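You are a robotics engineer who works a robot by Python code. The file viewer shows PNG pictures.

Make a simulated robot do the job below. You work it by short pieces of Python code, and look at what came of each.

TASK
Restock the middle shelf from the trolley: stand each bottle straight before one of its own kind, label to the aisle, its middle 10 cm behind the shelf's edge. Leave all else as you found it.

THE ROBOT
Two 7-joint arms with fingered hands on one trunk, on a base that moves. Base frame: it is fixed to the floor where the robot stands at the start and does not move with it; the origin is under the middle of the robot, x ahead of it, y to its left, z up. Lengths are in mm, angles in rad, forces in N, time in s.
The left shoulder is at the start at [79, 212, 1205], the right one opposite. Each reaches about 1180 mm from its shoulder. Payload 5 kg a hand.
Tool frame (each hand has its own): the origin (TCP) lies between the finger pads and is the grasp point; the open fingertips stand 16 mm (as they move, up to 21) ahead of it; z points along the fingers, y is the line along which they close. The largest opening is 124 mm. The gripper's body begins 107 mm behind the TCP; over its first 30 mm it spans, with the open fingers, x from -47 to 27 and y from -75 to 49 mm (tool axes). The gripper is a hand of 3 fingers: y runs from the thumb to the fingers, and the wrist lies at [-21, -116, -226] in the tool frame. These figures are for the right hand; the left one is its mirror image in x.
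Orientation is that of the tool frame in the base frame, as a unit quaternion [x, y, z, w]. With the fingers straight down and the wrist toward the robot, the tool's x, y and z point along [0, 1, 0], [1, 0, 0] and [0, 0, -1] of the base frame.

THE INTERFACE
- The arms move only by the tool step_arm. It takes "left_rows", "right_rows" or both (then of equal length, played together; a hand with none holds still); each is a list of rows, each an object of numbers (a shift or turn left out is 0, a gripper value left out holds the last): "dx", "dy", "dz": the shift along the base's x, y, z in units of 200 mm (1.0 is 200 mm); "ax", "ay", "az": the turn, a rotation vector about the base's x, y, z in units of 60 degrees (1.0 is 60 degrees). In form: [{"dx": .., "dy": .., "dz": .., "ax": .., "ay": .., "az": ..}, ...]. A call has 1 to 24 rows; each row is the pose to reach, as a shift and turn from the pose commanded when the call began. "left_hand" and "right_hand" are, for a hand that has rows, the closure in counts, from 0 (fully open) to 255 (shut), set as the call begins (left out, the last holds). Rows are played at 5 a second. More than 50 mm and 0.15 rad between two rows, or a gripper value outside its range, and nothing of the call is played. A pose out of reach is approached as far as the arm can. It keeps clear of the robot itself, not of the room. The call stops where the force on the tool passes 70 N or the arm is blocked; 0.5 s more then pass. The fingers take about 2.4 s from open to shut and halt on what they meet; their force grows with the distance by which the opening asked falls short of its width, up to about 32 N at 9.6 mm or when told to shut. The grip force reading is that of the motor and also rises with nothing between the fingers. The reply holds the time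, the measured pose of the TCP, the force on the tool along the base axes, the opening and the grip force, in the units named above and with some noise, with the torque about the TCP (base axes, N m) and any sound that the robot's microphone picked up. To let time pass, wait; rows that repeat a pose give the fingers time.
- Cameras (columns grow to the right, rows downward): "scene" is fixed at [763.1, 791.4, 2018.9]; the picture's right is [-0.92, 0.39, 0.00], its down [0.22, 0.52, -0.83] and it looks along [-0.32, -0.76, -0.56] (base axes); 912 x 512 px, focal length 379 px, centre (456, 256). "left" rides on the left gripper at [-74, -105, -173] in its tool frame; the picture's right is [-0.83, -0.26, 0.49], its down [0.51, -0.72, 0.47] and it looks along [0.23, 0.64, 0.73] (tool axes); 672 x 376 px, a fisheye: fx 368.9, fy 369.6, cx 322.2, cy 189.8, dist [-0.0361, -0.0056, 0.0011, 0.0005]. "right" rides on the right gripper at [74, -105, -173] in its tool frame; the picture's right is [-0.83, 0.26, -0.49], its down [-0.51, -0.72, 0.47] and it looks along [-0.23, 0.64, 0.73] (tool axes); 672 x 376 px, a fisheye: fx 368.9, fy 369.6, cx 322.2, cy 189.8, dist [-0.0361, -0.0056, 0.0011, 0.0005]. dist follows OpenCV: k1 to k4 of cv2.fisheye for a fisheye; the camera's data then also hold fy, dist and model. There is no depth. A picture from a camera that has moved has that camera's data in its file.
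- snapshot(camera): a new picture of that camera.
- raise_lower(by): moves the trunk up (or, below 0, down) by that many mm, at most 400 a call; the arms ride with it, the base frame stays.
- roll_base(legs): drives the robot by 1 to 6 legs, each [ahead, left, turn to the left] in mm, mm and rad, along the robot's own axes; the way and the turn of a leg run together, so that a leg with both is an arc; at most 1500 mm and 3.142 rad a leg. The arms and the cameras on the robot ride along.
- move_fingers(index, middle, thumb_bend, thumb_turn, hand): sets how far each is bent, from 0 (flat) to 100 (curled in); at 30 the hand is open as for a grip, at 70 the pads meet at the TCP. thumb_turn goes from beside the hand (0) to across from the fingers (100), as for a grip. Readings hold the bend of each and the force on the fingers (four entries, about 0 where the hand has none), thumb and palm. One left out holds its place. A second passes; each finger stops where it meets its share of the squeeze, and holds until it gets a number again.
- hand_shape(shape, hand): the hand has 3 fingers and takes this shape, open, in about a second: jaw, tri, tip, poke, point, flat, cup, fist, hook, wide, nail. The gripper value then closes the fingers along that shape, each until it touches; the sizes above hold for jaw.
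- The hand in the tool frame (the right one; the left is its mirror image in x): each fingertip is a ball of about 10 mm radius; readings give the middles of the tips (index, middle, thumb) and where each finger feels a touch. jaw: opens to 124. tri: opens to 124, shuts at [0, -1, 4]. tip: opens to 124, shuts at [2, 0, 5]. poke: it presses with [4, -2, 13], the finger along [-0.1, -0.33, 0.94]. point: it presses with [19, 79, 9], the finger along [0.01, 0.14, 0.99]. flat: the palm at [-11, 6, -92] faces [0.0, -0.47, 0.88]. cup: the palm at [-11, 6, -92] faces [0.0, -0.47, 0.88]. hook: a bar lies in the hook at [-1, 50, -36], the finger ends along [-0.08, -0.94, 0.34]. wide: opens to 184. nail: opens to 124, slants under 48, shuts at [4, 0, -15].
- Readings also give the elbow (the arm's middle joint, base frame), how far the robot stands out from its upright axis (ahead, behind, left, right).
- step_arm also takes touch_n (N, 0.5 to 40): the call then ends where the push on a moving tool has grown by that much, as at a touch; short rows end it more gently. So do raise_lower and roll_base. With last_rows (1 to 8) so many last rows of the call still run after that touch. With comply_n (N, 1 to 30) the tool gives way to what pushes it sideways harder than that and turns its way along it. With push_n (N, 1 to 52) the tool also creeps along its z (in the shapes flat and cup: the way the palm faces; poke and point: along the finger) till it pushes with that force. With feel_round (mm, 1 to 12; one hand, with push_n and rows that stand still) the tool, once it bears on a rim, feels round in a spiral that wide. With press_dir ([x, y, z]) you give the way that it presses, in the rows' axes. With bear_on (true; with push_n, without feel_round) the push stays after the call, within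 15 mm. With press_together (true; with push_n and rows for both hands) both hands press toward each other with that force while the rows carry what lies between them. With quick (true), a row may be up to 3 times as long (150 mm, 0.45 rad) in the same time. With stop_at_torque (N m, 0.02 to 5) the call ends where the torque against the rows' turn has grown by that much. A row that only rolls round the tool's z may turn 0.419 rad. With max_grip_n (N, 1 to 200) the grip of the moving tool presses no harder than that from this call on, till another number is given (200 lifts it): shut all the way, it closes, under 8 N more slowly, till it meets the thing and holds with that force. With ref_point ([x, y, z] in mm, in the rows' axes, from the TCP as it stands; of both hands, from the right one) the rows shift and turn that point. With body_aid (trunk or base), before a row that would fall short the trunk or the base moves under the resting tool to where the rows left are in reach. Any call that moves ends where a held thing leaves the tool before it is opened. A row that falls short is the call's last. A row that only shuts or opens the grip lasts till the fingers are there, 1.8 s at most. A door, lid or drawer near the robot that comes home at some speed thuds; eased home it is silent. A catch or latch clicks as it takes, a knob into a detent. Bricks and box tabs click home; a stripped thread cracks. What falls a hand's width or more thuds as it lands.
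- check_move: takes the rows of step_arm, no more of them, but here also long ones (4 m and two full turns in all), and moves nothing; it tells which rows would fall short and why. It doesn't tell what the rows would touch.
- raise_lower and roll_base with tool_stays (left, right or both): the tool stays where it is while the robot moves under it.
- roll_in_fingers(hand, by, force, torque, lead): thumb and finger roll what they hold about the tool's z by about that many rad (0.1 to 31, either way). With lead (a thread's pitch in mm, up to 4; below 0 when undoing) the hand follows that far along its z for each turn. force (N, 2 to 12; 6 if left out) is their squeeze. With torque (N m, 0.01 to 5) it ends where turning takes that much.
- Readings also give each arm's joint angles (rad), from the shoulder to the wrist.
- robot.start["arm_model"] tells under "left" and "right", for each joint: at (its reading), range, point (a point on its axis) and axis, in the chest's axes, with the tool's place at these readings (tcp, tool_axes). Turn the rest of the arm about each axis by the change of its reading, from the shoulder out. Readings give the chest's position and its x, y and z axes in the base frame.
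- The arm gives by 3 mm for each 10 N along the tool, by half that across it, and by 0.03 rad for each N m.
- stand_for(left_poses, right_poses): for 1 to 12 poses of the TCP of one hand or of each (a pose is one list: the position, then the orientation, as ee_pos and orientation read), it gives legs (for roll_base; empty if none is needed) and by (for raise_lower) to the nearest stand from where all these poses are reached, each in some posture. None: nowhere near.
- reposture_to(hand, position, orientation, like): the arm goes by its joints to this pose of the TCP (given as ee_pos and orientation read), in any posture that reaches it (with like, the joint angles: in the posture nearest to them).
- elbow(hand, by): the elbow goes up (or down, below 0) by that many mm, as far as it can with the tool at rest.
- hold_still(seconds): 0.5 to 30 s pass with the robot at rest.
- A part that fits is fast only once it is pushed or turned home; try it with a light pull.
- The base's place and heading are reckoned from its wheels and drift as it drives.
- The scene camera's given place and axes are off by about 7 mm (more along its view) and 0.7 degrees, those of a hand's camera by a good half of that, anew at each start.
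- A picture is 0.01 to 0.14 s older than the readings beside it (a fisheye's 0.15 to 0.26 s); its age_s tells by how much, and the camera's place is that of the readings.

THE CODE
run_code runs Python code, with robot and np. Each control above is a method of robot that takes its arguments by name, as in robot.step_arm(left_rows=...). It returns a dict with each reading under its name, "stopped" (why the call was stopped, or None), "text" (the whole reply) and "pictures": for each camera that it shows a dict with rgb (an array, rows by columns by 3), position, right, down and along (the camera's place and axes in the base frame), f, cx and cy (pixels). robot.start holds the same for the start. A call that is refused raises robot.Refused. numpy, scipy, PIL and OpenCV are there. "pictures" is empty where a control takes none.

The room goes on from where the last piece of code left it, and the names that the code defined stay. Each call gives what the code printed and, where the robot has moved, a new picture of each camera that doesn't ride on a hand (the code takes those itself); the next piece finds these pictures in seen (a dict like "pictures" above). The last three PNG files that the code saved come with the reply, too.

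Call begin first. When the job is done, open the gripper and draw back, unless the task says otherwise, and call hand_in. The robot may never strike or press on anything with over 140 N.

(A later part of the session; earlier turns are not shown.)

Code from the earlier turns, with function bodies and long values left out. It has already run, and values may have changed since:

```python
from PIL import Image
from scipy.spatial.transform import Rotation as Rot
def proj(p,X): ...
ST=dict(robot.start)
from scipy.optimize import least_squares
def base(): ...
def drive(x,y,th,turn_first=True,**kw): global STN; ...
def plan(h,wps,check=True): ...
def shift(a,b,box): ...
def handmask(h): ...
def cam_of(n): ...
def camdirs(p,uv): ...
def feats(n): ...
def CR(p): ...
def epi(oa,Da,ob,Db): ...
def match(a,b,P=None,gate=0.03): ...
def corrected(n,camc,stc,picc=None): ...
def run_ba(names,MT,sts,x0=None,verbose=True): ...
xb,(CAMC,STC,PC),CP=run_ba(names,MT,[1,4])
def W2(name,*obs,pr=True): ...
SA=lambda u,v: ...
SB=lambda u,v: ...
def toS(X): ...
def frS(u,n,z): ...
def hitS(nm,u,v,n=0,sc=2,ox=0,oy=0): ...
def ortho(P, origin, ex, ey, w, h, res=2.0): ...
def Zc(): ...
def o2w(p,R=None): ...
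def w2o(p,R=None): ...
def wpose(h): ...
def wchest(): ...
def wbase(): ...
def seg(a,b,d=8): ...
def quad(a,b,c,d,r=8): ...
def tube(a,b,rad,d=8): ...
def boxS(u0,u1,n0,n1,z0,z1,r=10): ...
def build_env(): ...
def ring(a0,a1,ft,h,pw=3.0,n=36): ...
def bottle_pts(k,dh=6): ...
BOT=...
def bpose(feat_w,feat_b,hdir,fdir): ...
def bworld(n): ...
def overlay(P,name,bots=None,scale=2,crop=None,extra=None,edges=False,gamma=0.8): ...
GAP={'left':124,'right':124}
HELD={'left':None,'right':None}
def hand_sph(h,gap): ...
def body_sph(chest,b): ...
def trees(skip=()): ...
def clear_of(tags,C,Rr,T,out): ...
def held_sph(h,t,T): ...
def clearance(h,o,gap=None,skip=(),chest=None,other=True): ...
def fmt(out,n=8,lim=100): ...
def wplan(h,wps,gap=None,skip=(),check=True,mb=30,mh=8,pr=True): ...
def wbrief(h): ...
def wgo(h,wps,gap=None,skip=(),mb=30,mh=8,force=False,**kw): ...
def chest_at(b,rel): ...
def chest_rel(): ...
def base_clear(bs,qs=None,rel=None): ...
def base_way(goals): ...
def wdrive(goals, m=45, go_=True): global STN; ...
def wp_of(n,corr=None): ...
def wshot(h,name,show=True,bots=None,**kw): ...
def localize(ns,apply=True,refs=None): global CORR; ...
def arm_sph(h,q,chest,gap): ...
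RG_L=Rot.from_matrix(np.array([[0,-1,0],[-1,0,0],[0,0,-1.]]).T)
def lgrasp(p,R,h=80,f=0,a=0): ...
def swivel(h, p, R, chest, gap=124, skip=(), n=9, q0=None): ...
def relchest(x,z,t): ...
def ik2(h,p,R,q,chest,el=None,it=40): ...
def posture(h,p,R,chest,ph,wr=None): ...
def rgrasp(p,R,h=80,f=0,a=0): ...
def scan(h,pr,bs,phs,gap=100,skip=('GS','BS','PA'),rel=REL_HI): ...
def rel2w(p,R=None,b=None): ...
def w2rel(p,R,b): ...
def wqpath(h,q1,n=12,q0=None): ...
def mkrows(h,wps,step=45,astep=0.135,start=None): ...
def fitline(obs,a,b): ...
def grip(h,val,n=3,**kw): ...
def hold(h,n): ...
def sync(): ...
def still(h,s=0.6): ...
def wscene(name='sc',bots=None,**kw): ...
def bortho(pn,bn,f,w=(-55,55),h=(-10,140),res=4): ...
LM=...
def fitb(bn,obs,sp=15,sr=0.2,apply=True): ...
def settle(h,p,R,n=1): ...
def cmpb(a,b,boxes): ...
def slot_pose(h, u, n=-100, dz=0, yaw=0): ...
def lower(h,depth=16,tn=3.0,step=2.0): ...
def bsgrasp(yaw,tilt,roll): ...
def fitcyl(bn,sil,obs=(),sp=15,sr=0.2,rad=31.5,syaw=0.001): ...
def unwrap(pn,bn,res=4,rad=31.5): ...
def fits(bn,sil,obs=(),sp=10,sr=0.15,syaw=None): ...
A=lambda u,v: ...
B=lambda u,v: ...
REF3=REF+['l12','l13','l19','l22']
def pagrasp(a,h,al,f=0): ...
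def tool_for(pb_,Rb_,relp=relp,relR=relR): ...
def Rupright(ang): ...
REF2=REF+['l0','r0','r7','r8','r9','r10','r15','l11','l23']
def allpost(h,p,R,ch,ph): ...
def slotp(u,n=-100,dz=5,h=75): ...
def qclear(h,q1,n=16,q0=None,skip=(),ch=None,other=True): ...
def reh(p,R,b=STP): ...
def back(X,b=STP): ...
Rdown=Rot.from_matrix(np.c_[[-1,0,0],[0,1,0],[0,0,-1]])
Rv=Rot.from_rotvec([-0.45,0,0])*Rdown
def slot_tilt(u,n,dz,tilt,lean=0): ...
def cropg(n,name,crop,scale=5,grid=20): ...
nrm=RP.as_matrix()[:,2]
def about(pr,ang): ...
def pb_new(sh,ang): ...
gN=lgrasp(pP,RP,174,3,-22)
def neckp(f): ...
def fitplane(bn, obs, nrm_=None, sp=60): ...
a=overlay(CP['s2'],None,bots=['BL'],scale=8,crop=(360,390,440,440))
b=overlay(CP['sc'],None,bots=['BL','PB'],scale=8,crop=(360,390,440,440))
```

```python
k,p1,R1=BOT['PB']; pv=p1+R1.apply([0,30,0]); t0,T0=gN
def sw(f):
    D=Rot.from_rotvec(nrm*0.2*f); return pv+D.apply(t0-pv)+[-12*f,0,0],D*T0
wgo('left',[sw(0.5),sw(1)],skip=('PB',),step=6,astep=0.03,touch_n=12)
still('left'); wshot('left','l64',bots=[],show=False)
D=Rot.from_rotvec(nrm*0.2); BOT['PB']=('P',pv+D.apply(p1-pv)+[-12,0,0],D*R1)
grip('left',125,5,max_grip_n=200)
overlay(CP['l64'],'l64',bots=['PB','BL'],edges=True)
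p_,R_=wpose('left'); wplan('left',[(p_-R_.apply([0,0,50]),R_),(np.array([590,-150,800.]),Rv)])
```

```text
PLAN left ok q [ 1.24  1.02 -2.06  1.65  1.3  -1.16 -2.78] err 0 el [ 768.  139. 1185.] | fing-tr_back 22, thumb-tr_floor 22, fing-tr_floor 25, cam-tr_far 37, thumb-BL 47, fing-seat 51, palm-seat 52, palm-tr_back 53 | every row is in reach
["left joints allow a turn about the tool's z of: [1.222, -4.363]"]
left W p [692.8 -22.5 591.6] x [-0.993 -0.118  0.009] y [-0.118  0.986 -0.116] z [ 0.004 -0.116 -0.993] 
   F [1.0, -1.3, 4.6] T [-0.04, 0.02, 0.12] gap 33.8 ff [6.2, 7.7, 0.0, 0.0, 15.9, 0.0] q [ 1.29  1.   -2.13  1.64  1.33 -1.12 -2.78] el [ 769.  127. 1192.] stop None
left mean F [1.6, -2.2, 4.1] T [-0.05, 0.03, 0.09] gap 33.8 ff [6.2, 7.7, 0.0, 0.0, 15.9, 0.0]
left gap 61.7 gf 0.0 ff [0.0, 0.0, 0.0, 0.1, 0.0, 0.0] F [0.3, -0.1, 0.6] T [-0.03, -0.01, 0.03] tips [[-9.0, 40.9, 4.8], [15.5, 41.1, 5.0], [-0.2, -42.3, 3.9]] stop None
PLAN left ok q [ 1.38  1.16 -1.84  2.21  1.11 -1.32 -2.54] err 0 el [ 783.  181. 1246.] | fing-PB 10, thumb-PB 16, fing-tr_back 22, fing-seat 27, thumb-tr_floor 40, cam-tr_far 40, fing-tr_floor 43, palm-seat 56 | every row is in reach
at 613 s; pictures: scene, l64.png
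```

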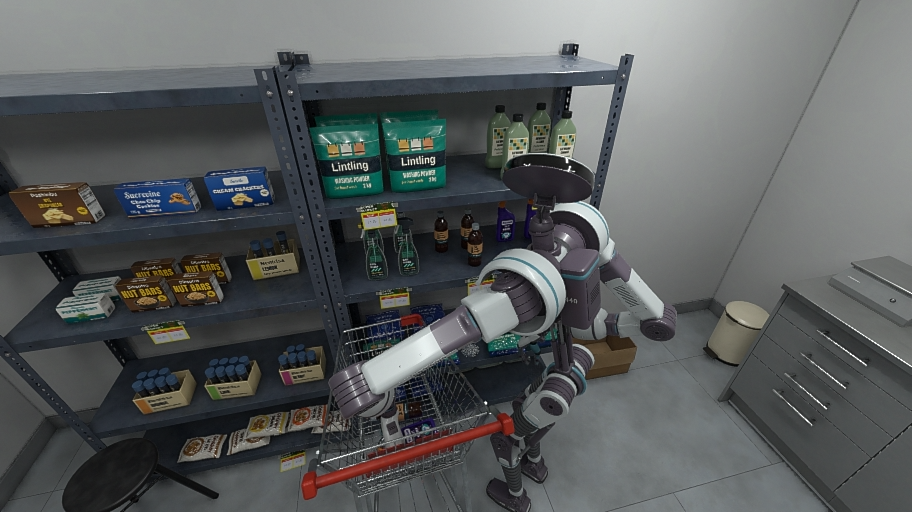

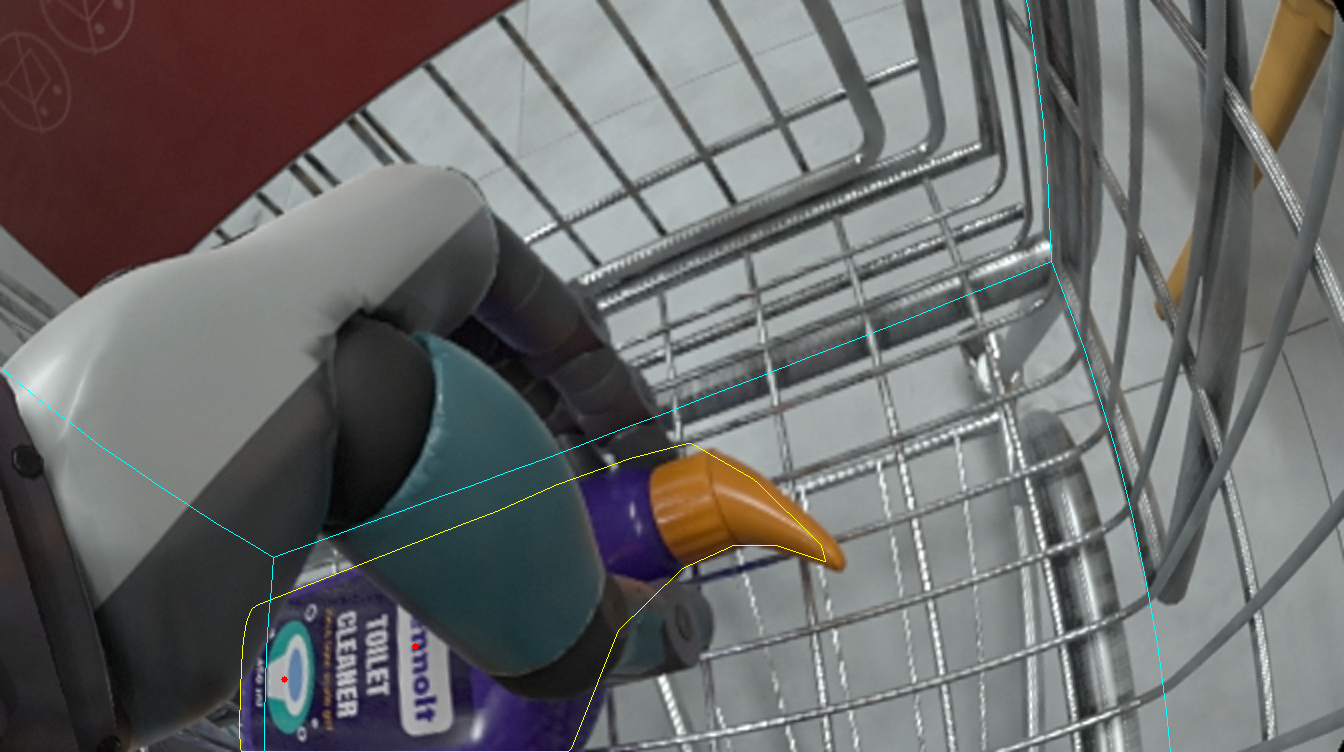

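```python
p_,R_=wpose('left'); wgo('left',[(p_+[0,-4,40],R_)],step=12,touch_n=4)
wgo('left',[(p_+[-30,-70,130],R_),(np.array([570,-150,800.]),Rot.from_rotvec([-0.5,0,0])*Rdown)]); still('left'); wshot('left','l65',show=False)
wgo('left',[(np.array([590,-230,750.]),Rot.from_rotvec([-0.15,0,0])*Rdown)]); still('left'); wshot('left','l66',show=False)
localize(['l65','l66'],refs=REF2+['l46','l47','l48','l49','l59','l61'],apply=False)
overlay(CP['l65'],'l65',bots=['PB','BL'],edges=True); overlay(CP['l66'],'l66',bots=['PB','BL'],edges=True)
```

```text
PLAN left NOT OK q [ 1.32  1.07 -2.08  1.73  1.31 -1.2  -2.76] err 0 el [ 776.  150. 1211.] | fing-PB 7, thumb-PB 21, fing-tr_back 27, cam-tr_far 39, fing-seat 40, thumb-tr_floor 42, fing-tr_floor 46, palm-seat 60 | every row is in reach
Traceback (most recent call last):
  File "code153", line 1, in <module>
    p_,R_=wpose('left'); wgo('left',[(p_+[0,-4,40],R_)],step=12,touch_n=4)
                         ~~~^^^^^^^^^^^^^^^^^^^^^^^^^^^^^^^^^^^^^^^^^^^^^^
  File "code34", line 74, in wgo
    if not wplan(h,wps,gap,skip,mb=mb,mh=mh) and not force: raise RuntimeError('move not cleared')
                                                            ^^^^^^^^^^^^^^^^^^^^^^^^^^^^^^^^^^^^^^
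RuntimeError: move not cleared
at 613 s; pictures: scene
```

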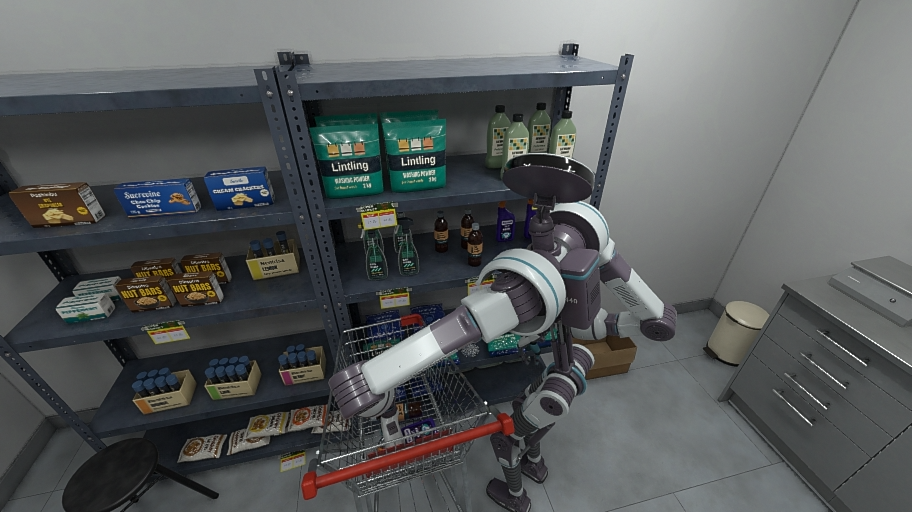

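```python
p_,R_=wpose('left'); wgo('left',[(p_+[0,0,40],R_)],step=12,touch_n=4,mh=4)
wgo('left',[(p_+[-30,-70,130],R_),(np.array([570,-150,800.]),Rot.from_rotvec([-0.5,0,0])*Rdown)]); still('left'); wshot('left','l65',show=False)
wgo('left',[(np.array([590,-230,750.]),Rot.from_rotvec([-0.15,0,0])*Rdown)]); still('left'); wshot('left','l66',show=False)
localize(['l65','l66'],refs=REF2+['l46','l47','l48','l49','l59','l61'],apply=False)
overlay(CP['l65'],'l65',bots=['PB','BL'],edges=True); overlay(CP['l66'],'l66',bots=['PB','BL'],edges=True)
```

```text
PLAN left ok q [ 1.32  1.08 -2.08  1.74  1.31 -1.2  -2.76] err 0 el [ 776.  153. 1212.] | fing-PB 9, thumb-PB 19, fing-tr_back 25, fing-seat 36, cam-tr_far 40, thumb-tr_floor 43, fing-tr_floor 46, palm-seat 58 | every row is in reach
["left joints allow a turn about the tool's z of: [1.047, -4.189]"]
left W p [694.1 -20.1 630.8] x [-0.993 -0.12   0.009] y [-0.12   0.986 -0.116] z [ 0.005 -0.116 -0.993] 
   F [-0.2, -0.5, -0.2] T [0.0, -0.01, 0.0] gap 61.7 ff [0.0, 0.1, 0.1, 0.0, 0.0, 0.1] q [ 1.34  1.07 -2.12  1.74  1.32 -1.18 -2.76] el [ 776.  149. 1215.] stop None
PLAN left ok q [ 1.38  1.16 -1.87  2.25  1.05 -1.28 -2.48] err 0 el [ 783.  180. 1245.] | fing-PB 27, thumb-PB 44, fing-tr_back 45, fing-seat 45, cam-tr_far 47, thumb-BL 55, thumb-tr_floor 77, fore-tr_far 77 | every row is in reach
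["left joints allow a turn about the tool's z of: [1.396, -2.094]"]
left W p [ 567.4 -151.   798.1] x [-1.     0.    -0.001] y [ 0.001  0.878 -0.479] z [ 0.001 -0.479 -0.878] 
   F [0.1, 0.1, 0.8] T [0.01, 0.0, -0.01] gap 62.0 ff [0.1, 0.0, 0.0, 0.0, 0.1, 0.1] q [ 1.5   1.13 -2.02  2.25  1.06 -1.23 -2.44] el [ 788.  160. 1263.] stop None
left mean F [-0.5, -0.5, -0.4] T [-0.02, 0.04, -0.01] gap 62.0 ff [0.1, 0.1, 0.0, 0.0, 0.0, 0.1]
PLAN left ok q [ 1.47  0.81 -1.94  1.83  1.42 -1.48 -2.6 ] err 0 el [ 765.   14. 1218.] | fing-BL 94, wrist-tags 99, wrist-mid 100 | every row is in reach
["left joints allow a turn about the tool's z of: [1.222, -2.443]"]
left W p [ 588.1 -226.9  752.1] x [-1.     0.002 -0.002] y [ 0.002  0.988 -0.154] z [ 0.002 -0.154 -0.988] 
   F [0.1, 0.5, -0.4] T [-0.04, 0.01, -0.01] gap 62.0 ff [0.0, 0.0, 0.0, 0.0, 0.1, 0.0] q [ 1.51  0.8  -1.99  1.83  1.44 -1.45 -2.59] el [ 768.    8. 1229.] stop None
left mean F [0.2, 0.3, 0.4] T [-0.01, 0.02, 0.02] gap 62.0 ff [0.0, 0.0, 0.1, 0.0, 0.0, 0.1]
LOC matches 1487 inl 0.60 delta [ 1.2 -0.3  0.1] sd [0.8 1.1 1.4] pic [ 0.1  0.3 -0.7 -0.5  0.4 -0.3 -1.4  0.7  0.5  0.5 -0.4 -2.7]
at 620 s; pictures: scene, l65.png, l66.png
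```

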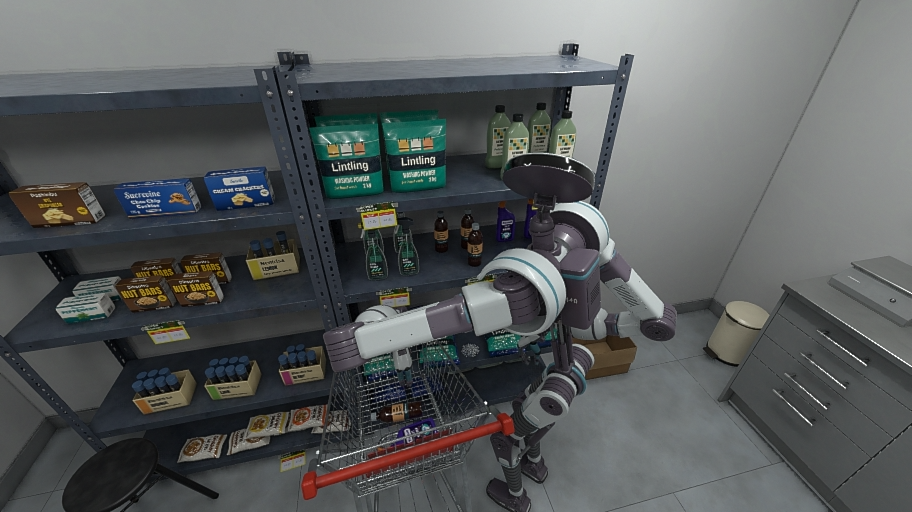

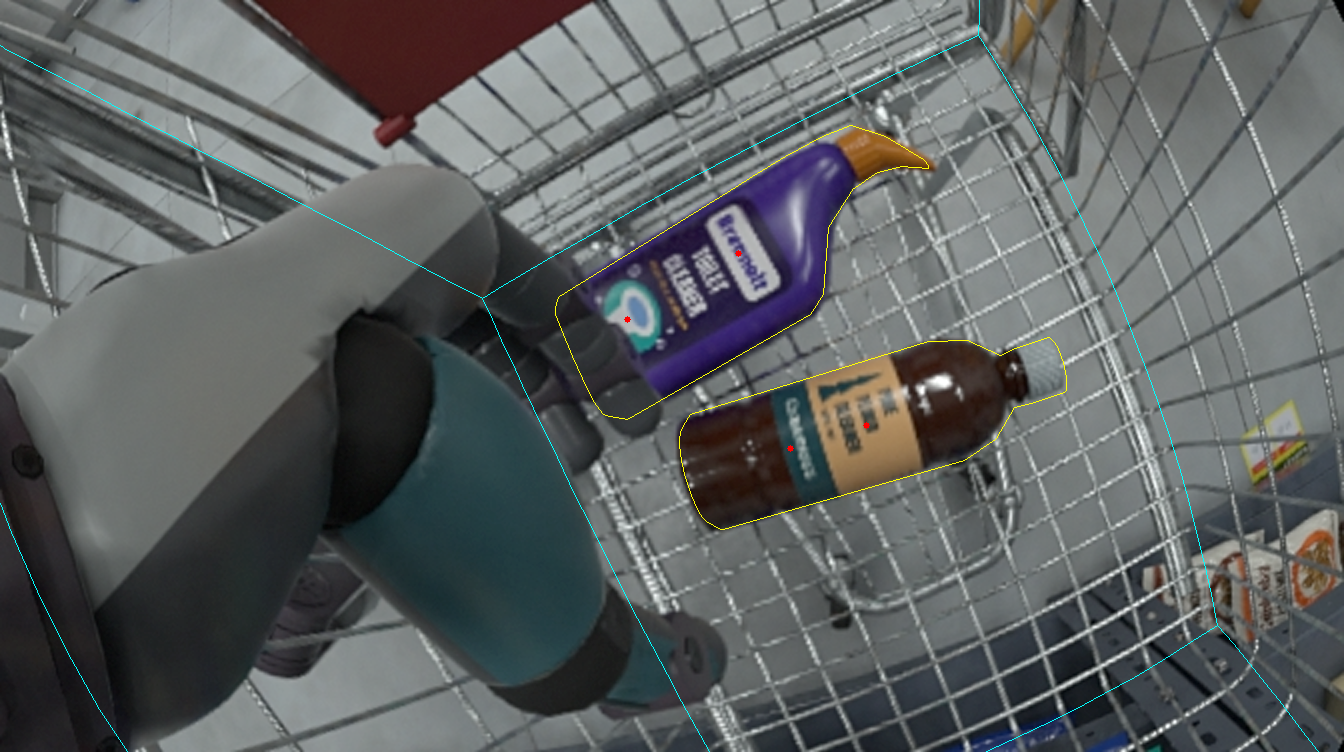

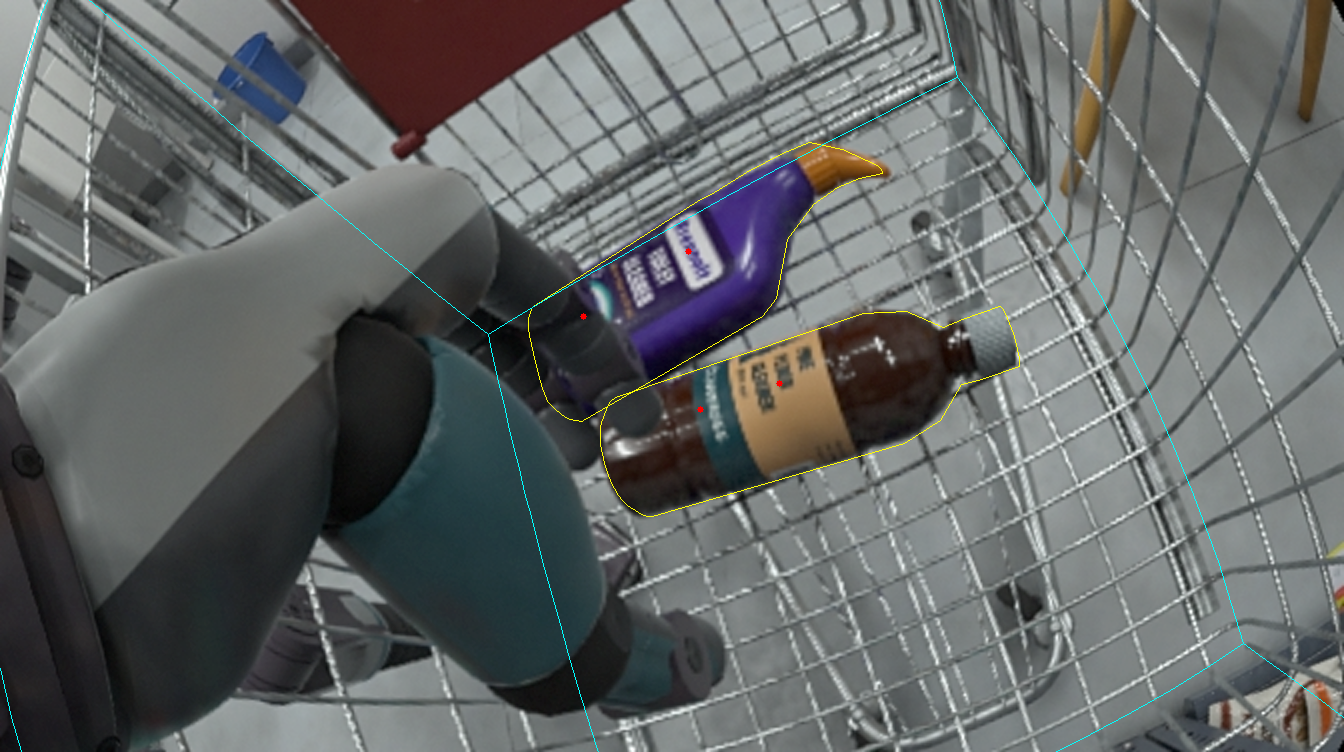

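```python
fitb('PB',[('l65','brand',744,254),('l65','tip',935,167),('l65','toilet',712,272),('l65','clean',684,288),('l65','blue',638,311),('l66','brand',695,251),('l66','tip',889,172),('l66','toilet',662,267),('l66','clean',637,281)],sp=5,sr=0.03)
k,pB,RB=BOT['BL']; gB=lgrasp(pB,RB,82,1)
grip('left',92,3)
pre=(gB[0]-gB[1].apply([0,0,70]),gB[1])
wgo('left',[pre],step=25); still('left'); wshot('left','l67',bots=['PB','BL'])
wplan('left',[gB])
```

```text
fit PB shift [2.  2.7 2.3] rot deg [-0.5  0.3 -1.1] sd [1.1 0.4 1.5] [0.9 1.7 0.6] res [ 0.2 -0.7 -0.1  0.8 -0.4 -0.3  1.  -1.1  0.9  0.6 -1.1 -0.6 -0.5 -0.  -0.4  0.7  0.2  0.7]
   base [512.4 -41.4 593.9] up [ 0.999 -0.046 -0.003] label [0.008 0.108 0.994]
left gap 78.1 gf 0.1 ff [0.0, 0.0, 0.1, 0.0, 0.1, 0.1] F [-0.2, -0.4, 0.9] T [0.01, 0.03, 0.02] tips [[-9.2, 48.9, 5.5], [16.0, 48.8, 5.2], [-0.5, -49.3, 3.5]] stop None
PLAN left ok q [ 1.41  0.79 -2.07  1.75  1.31 -1.5  -2.81] err 0 el [ 759.   17. 1195.] | fing-BL 41, thumb-BL 42, fing-PB 56, thumb-tr_floor 81, wrist-tr_near 85, fing-tr_floor 97 | every row is in reach
["left joints allow a turn about the tool's z of: [0.698, -2.793]"]
left W p [ 624.8 -156.7  682.7] x [-0.971  0.238  0.01 ] y [0.238 0.971 0.003] z [-0.01   0.005 -1.   ] 
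   F [0.5, -0.6, 0.2] T [0.04, -0.05, -0.03] gap 78.2 ff [0.0, 0.0, 0.1, 0.0, 0.0, 0.0] q [ 1.45  0.78 -2.12  1.75  1.34 -1.48 -2.82] el [ 759.   12. 1206.] stop None
left mean F [-0.3, 0.6, -0.5] T [-0.01, -0.01, -0.02] gap 78.2 ff [0.0, 0.1, 0.1, 0.0, 0.0, 0.0]
PLAN left NOT OK q [ 1.33  0.71 -2.09  1.6   1.29 -1.41 -2.85] err 0 el [ 737.   -3. 1156.] | fing-PB 4, thumb-BL 7, fing-BL 7, thumb-tr_floor 12, fing-tr_floor 28, palm-BL 55, wrist-tr_near 74, fore-tr_near 95 | every row is in reach
at 624 s; pictures: scene, l67.png
```

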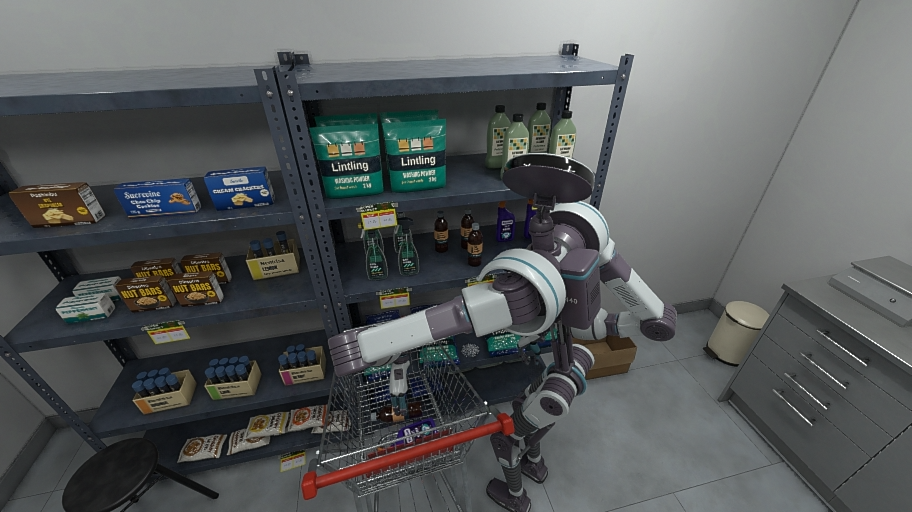

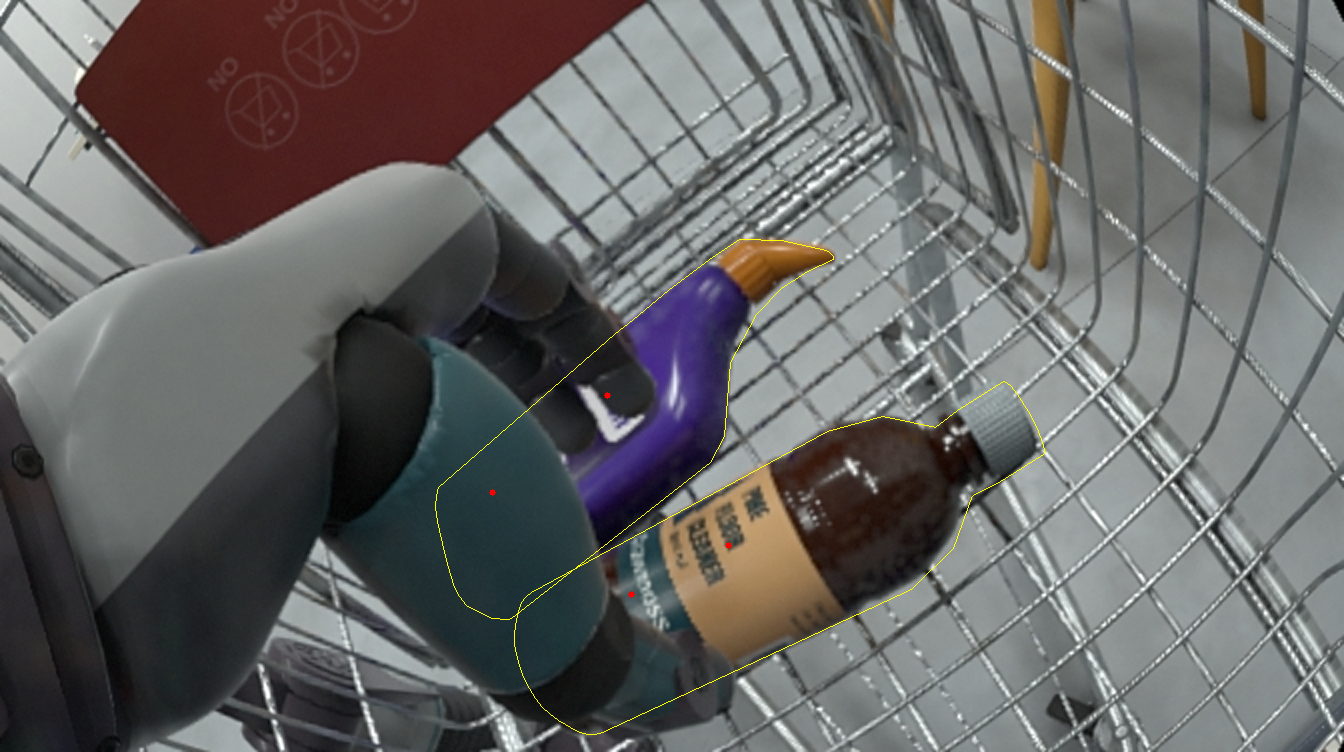

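```python
gB=lgrasp(pB,RB,85,0,0.5)
r=wgo('left',[(gB[0]-gB[1].apply([0,0,35]),gB[1]),gB],step=10,touch_n=3,mh=2); still('left')
if not r['stopped']:
    grip('left',255,6,max_grip_n=200); still('left'); hold('left','BL'); print(HELD['left'][1],(HELD['left'][2]*RG_L).as_rotvec()); GAP['left']=66
wshot('left','l68',bots=['PB','BL'])
```

```text
PLAN left ok q [ 1.33  0.72 -2.08  1.59  1.29 -1.41 -2.86] err 0 el [ 737.   -2. 1154.] | fing-PB 5, fing-BL 7, thumb-BL 7, thumb-tr_floor 11, fing-tr_floor 27, palm-BL 54, wrist-tr_near 77, palm-PB 95 | every row is in reach
["left joints allow a turn about the tool's z of: [0.698, -3.84]", "stopped in row 8 (left hand): the force on the tool changed by as much as was asked; the commanded pose now lies on the row's line, as far along as the tool got"]
left W p [ 624.7 -155.1  610.7] x [-0.972  0.236  0.011] y [0.236 0.972 0.005] z [-0.009  0.007 -1.   ] 
   F [0.9, -0.5, 0.4] T [0.04, 0.0, 0.0] gap 79.9 ff [0.1, 0.8, 0.0, 0.1, 0.1, 0.0] q [ 1.35  0.7  -2.12  1.58  1.31 -1.39 -2.85] el [ 736.   -8. 1162.] stop stopped in row 8 (left hand): the force on the tool changed by as much as was asked; the commanded pose now lies on the row's line, as far along as the tool got
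left mean F [-0.6, -0.1, 2.2] T [0.07, -0.05, 0.02] gap 80.2 ff [0.0, 0.8, 0.0, 0.1, 0.0, 0.0]
at 629 s; pictures: scene, l68.png
```

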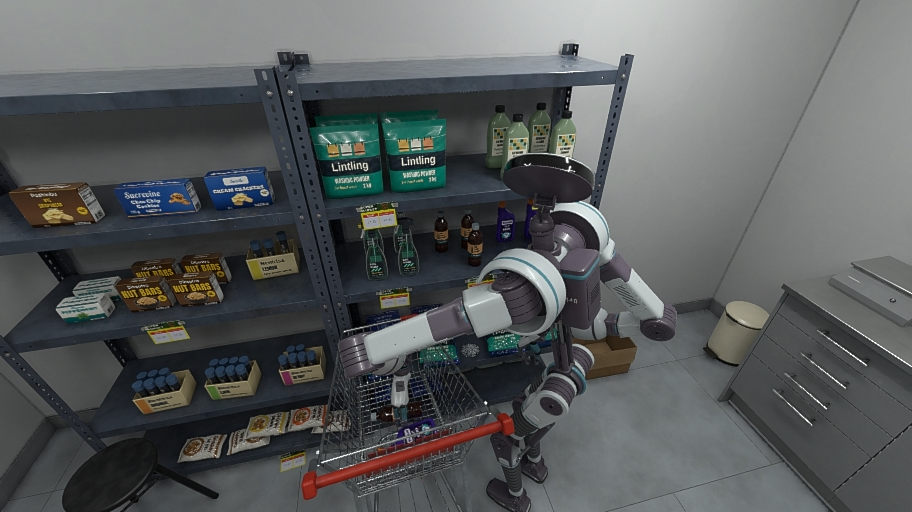

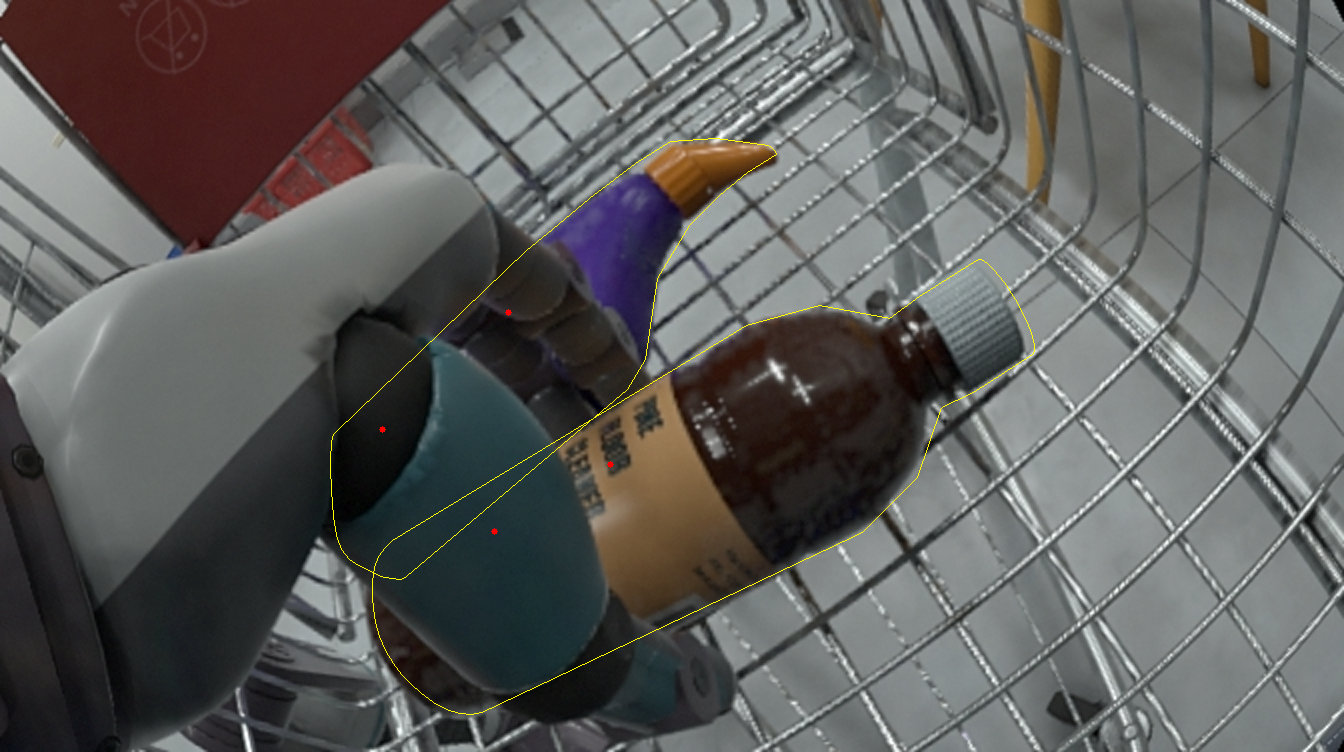

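```python
grip('left',255,6,max_grip_n=200); still('left'); hold('left','BL'); print(HELD['left'][1],(HELD['left'][2]*RG_L).as_rotvec()); GAP['left']=66
wshot('left','l69',bots=['PB','BL'])
p_,R_=wpose('left'); wgo('left',[(p_+[0,-2,35],R_)],step=8,mh=-10); still('left'); sync(); wshot('left','l70',bots=['PB','BL'])
```

```text
left gap 52.8 gf 31.7 ff [20.0, 11.4, 0.0, 0.0, 30.1, 0.1] F [0.3, 1.2, 0.3] T [0.04, -0.03, -0.08] tips [[-8.6, 37.4, 5.3], [16.2, 38.6, 4.9], [-0.2, -38.7, 3.4]] stop None
left mean F [0.4, 0.4, -0.5] T [0.06, -0.04, -0.04] gap 52.8 ff [20.1, 11.4, 0.1, 0.1, 30.1, 0.0]
[85.202 -0.379  0.936] [ 0.002 -0.     0.001]
PLAN left ok q [ 1.38  0.75 -2.1   1.67  1.31 -1.45 -2.84] err 0 el [ 749.    3. 1178.] | held-tr_floor 15, fing-PB 18, held-PB 26, thumb-tr_floor 30, fing-tr_floor 44, held-tr_far 63, wrist-tr_near 80, held-tr_near 82 | every row is in reach
["left joints allow a turn about the tool's z of: [0.698, -2.793]"]
left W p [ 625.5 -156.9  644.3] x [-0.972  0.236  0.008] y [0.236 0.972 0.003] z [-0.008  0.005 -1.   ] 
   F [0.5, -0.2, -4.0] T [0.05, -0.01, 0.0] gap 52.1 ff [20.3, 11.8, 0.1, 0.0, 31.9, 0.0] q [ 1.4   0.75 -2.11  1.67  1.32 -1.44 -2.83] el [ 747.    5. 1181.] stop None
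left mean F [-0.2, -0.1, -4.9] T [0.0, -0.01, 0.05] gap 51.9 ff [20.3, 11.8, 0.0, 0.1, 31.7, 0.1]
at 635 s; pictures: scene, l69.png, l70.png
```

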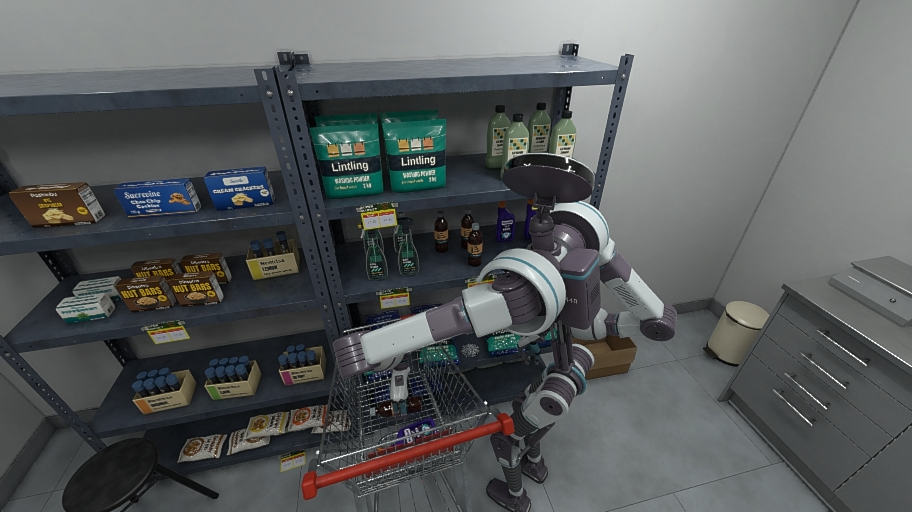

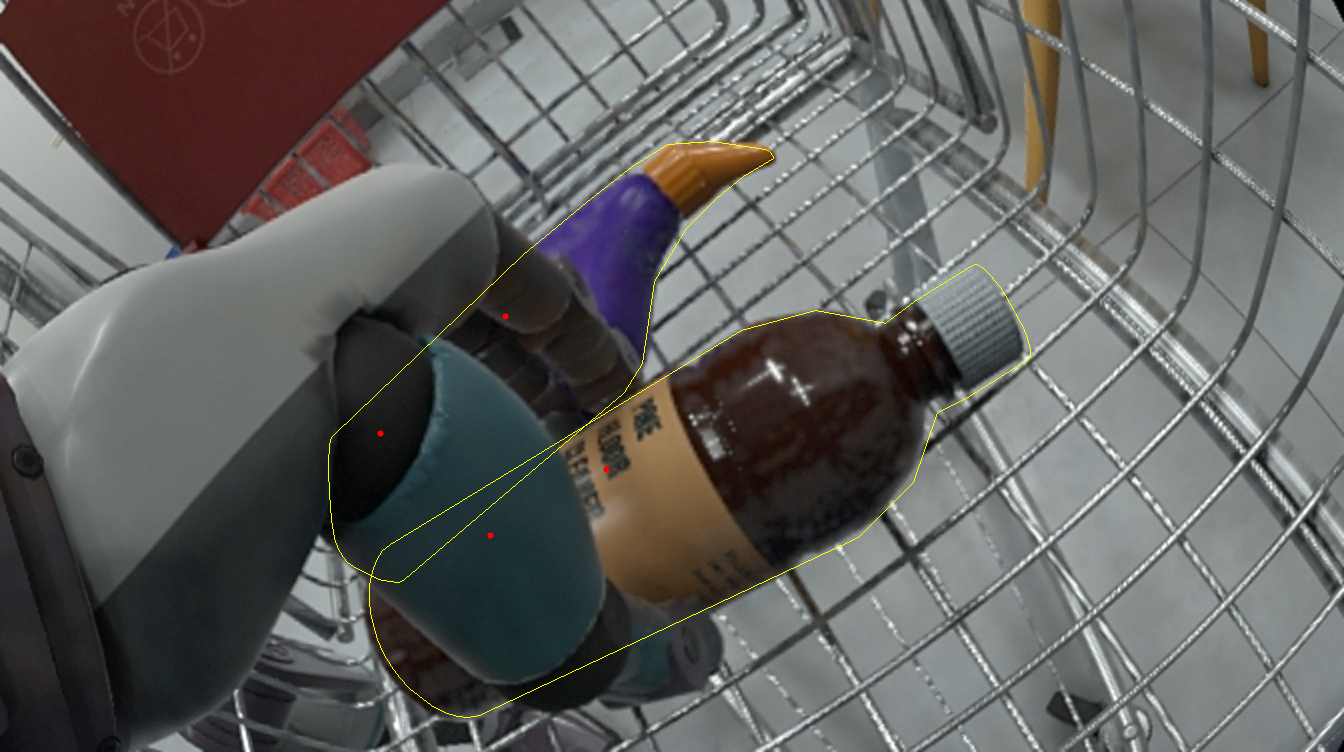

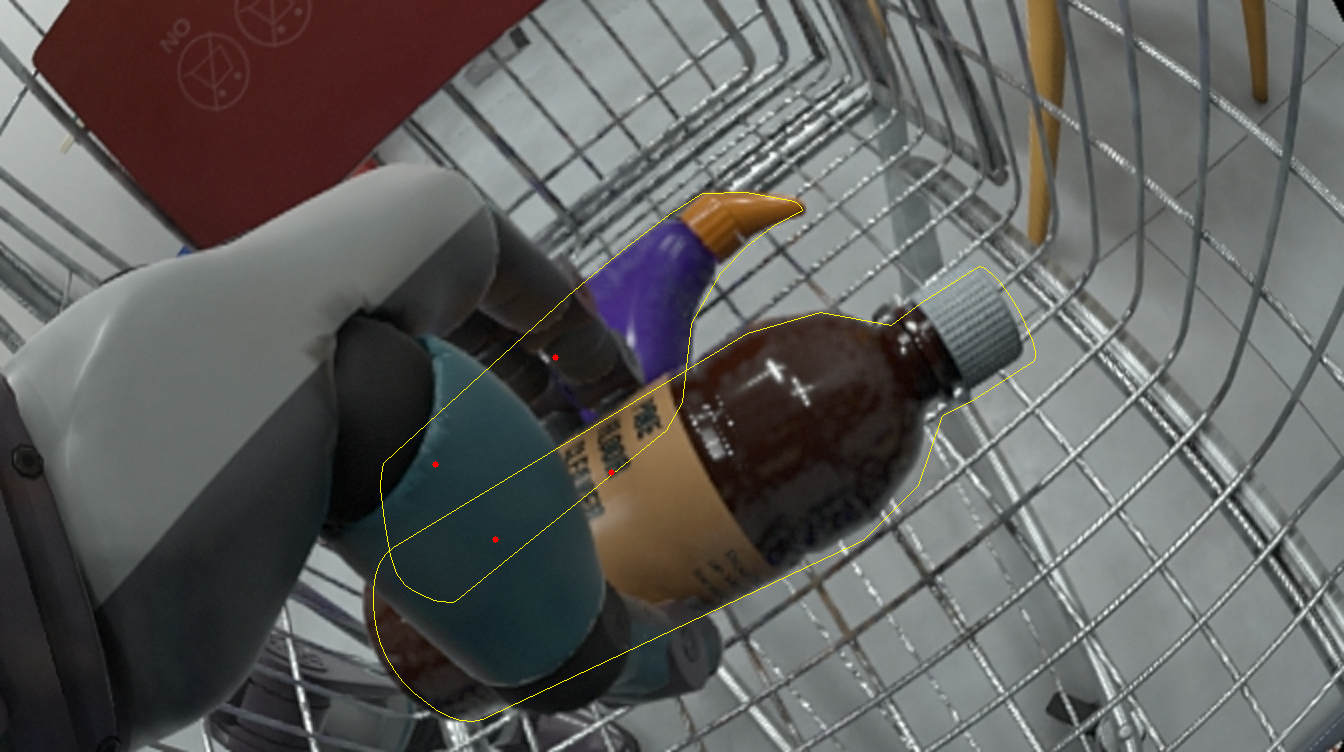

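```python
p_,R_=wpose('left')
wgo('left',[(np.array([610,-170,800.]),R_),(np.array([610,-190,960.]),Rot.from_rotvec([-0.3,0,0])*Rdown)],step=30)
car=slot_pose('left',660,160,50)
qs=posture('left',*car,wchest(),2.0,[(-0.5,-1.2,-2.5)]); print(qs)
wgo('left',wqpath('left',qs[0],8),step=30,astep=0.1); still('left'); sync(); wshot('left','l71',edges=True)
SB1=(-190,140,-0.7)
for way in ([SB1],[(0,110,-0.95),SB1]): wdrive(way,go_=False)
```

```text
PLAN left ok q [ 1.73  1.12 -1.82  2.22  1.53 -1.63 -2.57] err 0 el [ 797.  141. 1320.] | fing-PB 49, held-PB 50, held-tr_floor 53, thumb-tr_floor 68, held-tr_far 68, fing-tr_floor 82, wrist-tr_near 83, held-tr_near 84 | every row is in reach
["left joints allow a turn about the tool's z of: [1.047, -2.618]"]
left W p [ 610.5 -190.1  962.1] x [-1.     0.003 -0.005] y [ 0.005  0.956 -0.295] z [ 0.004 -0.295 -0.956] 
   F [-0.4, -0.8, -4.7] T [0.01, -0.02, 0.0] gap 51.4 ff [20.3, 12.3, 0.1, 0.1, 30.5, 0.1] q [ 1.81  1.12 -1.9   2.23  1.54 -1.6  -2.57] el [ 797.  136. 1336.] stop None
[array([ 1.995,  1.264, -2.494,  2.469, -0.749, -1.3  , -2.635])]
PLAN left ok q [ 1.53  1.36 -1.97  2.47 -0.75 -1.19 -2.76] err 0 el [ 775.  262. 1296.] | held-tr_far 82, fing-tr_far 87 | every row is in reach
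["left joints allow a turn about the tool's z of: [0.698, -0.175]"]
left W p [ 615.8 -314.2 1144.1] x [-0.001 -0.001 -1.   ] y [ 0.986 -0.168 -0.001] z [-0.168 -0.986  0.001] 
   F [-0.4, 0.1, -4.7] T [-0.01, -0.01, -0.05] gap 51.4 ff [19.6, 11.6, 0.1, 0.1, 31.6, 0.0] q [ 1.72  1.33 -2.2   2.46 -0.76 -1.23 -2.71] el [ 780.  248. 1315.] stop None
left mean F [-0.5, 0.1, -4.6] T [0.01, 0.01, -0.04] gap 51.4 ff [19.6, 11.5, 0.0, 0.0, 31.7, 0.0]
DRIVE ok Lfore-handle 52, body-handle 77, Rwrist-posts 97, Rfing-low 108, Lwrist-handle 109, body-tr_floor 110, body-tr_near 110, Lwrist-tr_near 111
DRIVE ok Lfore-handle 50, body-handle 77, Rwrist-posts 101, Lwrist-handle 107, Rfing-low 108, Lwrist-tr_near 110, body-tr_floor 110, body-tr_near 110
at 644 s; pictures: scene, l71.png
```

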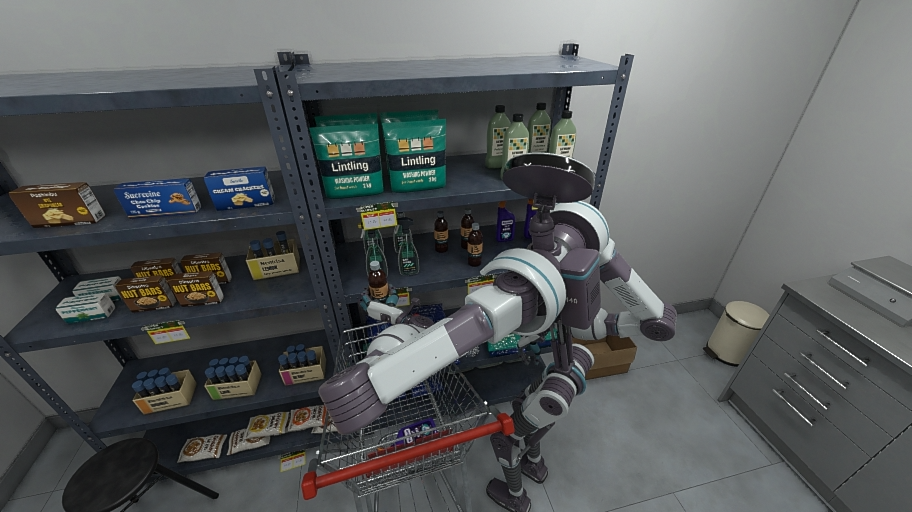

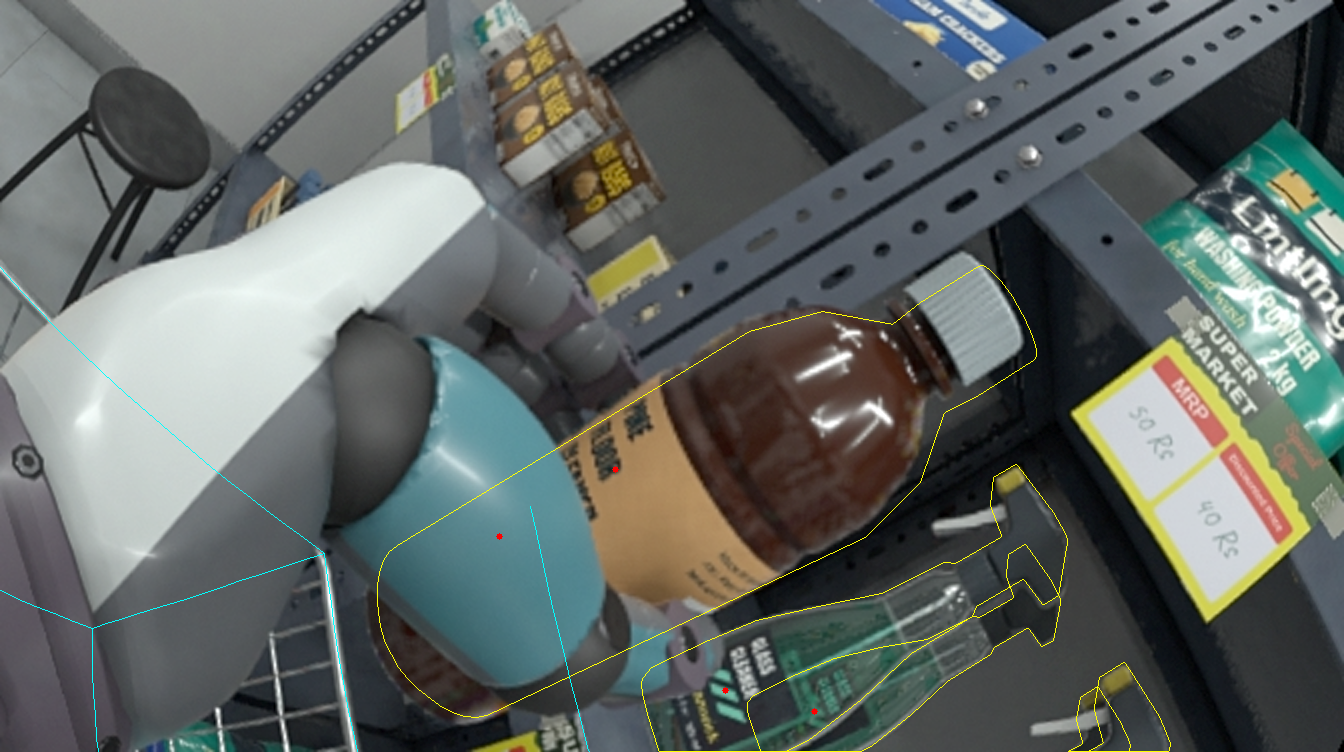

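```python
wgo('left',[slot_pose('left',660,150,110)])
wdrive([SB1]); sync()
wshot('left','l72',show=False); localize(['l72'],refs=REF3); sync(); print(wbase()); overlay(CP['l72'],'l72',edges=True)
wplan('left',[slot_pose('left',345,110,30)])
```

```text
PLAN left NOT OK q [ 1.76  1.37 -2.07  2.51 -0.59 -1.18 -2.82] err 16 el [ 778.  263. 1327.] |  | left hand would fall short: row 1 (row 1: joint 4 at its end (1 is at the shoulder); short by 19.0 mm and 0.0 rad; the last pose is in reach with the trunk moved by -450.0 mm; with body_aid the robot looks for a place from which t
Traceback (most recent call last):
  File "code159", line 1, in <module>
    wgo('left',[slot_pose('left',660,150,110)])
    ~~~^^^^^^^^^^^^^^^^^^^^^^^^^^^^^^^^^^^^^^^^
  File "code34", line 74, in wgo
    if not wplan(h,wps,gap,skip,mb=mb,mh=mh) and not force: raise RuntimeError('move not cleared')
                                                            ^^^^^^^^^^^^^^^^^^^^^^^^^^^^^^^^^^^^^^
RuntimeError: move not cleared
at 644 s; pictures: scene
```

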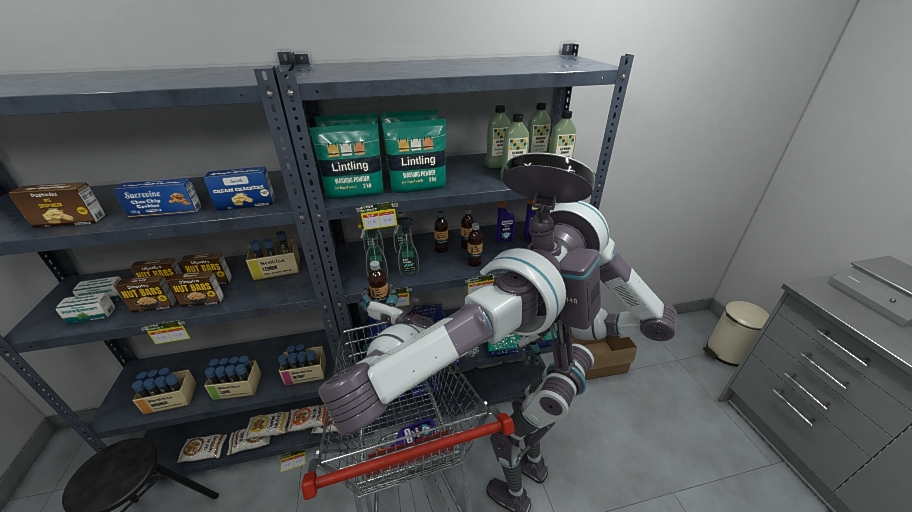

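```python
wgo('left',[slot_pose('left',700,130,100)])
wdrive([SB1]); sync()
wshot('left','l72',show=False); localize(['l72'],refs=REF3); sync(); print(wbase()); overlay(CP['l72'],'l72',edges=True)
wplan('left',[slot_pose('left',345,110,30)])
```

```text
PLAN left ok q [ 1.78  1.35 -2.06  2.43 -0.58 -1.11 -2.78] err 0 el [ 781.  252. 1329.] |  | every row is in reach
["left joints allow a turn about the tool's z of: [0.873, -1.745]"]
left W p [ 650.6 -349.  1194.7] x [-0.002 -0.002 -1.   ] y [ 0.986 -0.169 -0.002] z [-0.169 -0.986  0.002] 
   F [-0.2, -0.2, -4.7] T [-0.01, 0.01, -0.01] gap 51.5 ff [20.1, 11.4, 0.0, 0.1, 32.1, 0.0] q [ 1.82  1.35 -2.11  2.42 -0.59 -1.1  -2.76] el [ 777.  253. 1332.] stop None
DRIVE ok body-handle 77, Lfore-handle 87, Rwrist-posts 97, Rfing-low 108, held-tags 109, body-tr_floor 110, body-tr_near 110, Rwrist-tags 112
base W [-196.398  141.362   -0.686] stopped None []
LOC matches 500 inl 0.81 delta [ 3.2  1.5 -8.3] sd [1.2 1.9 2.2] pic [ 1.   0.5 -0.   0.   0.   0.2]
[-193.316  142.886   -0.694]
PLAN left ok q [ 1.66  0.72 -2.01  2.15 -0.58 -1.16 -2.73] err 0 el [ 442.  274. 1278.] | held-mid 88, fore-handle 88 | every row is in reach
at 648 s; pictures: scene, l72.png
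```

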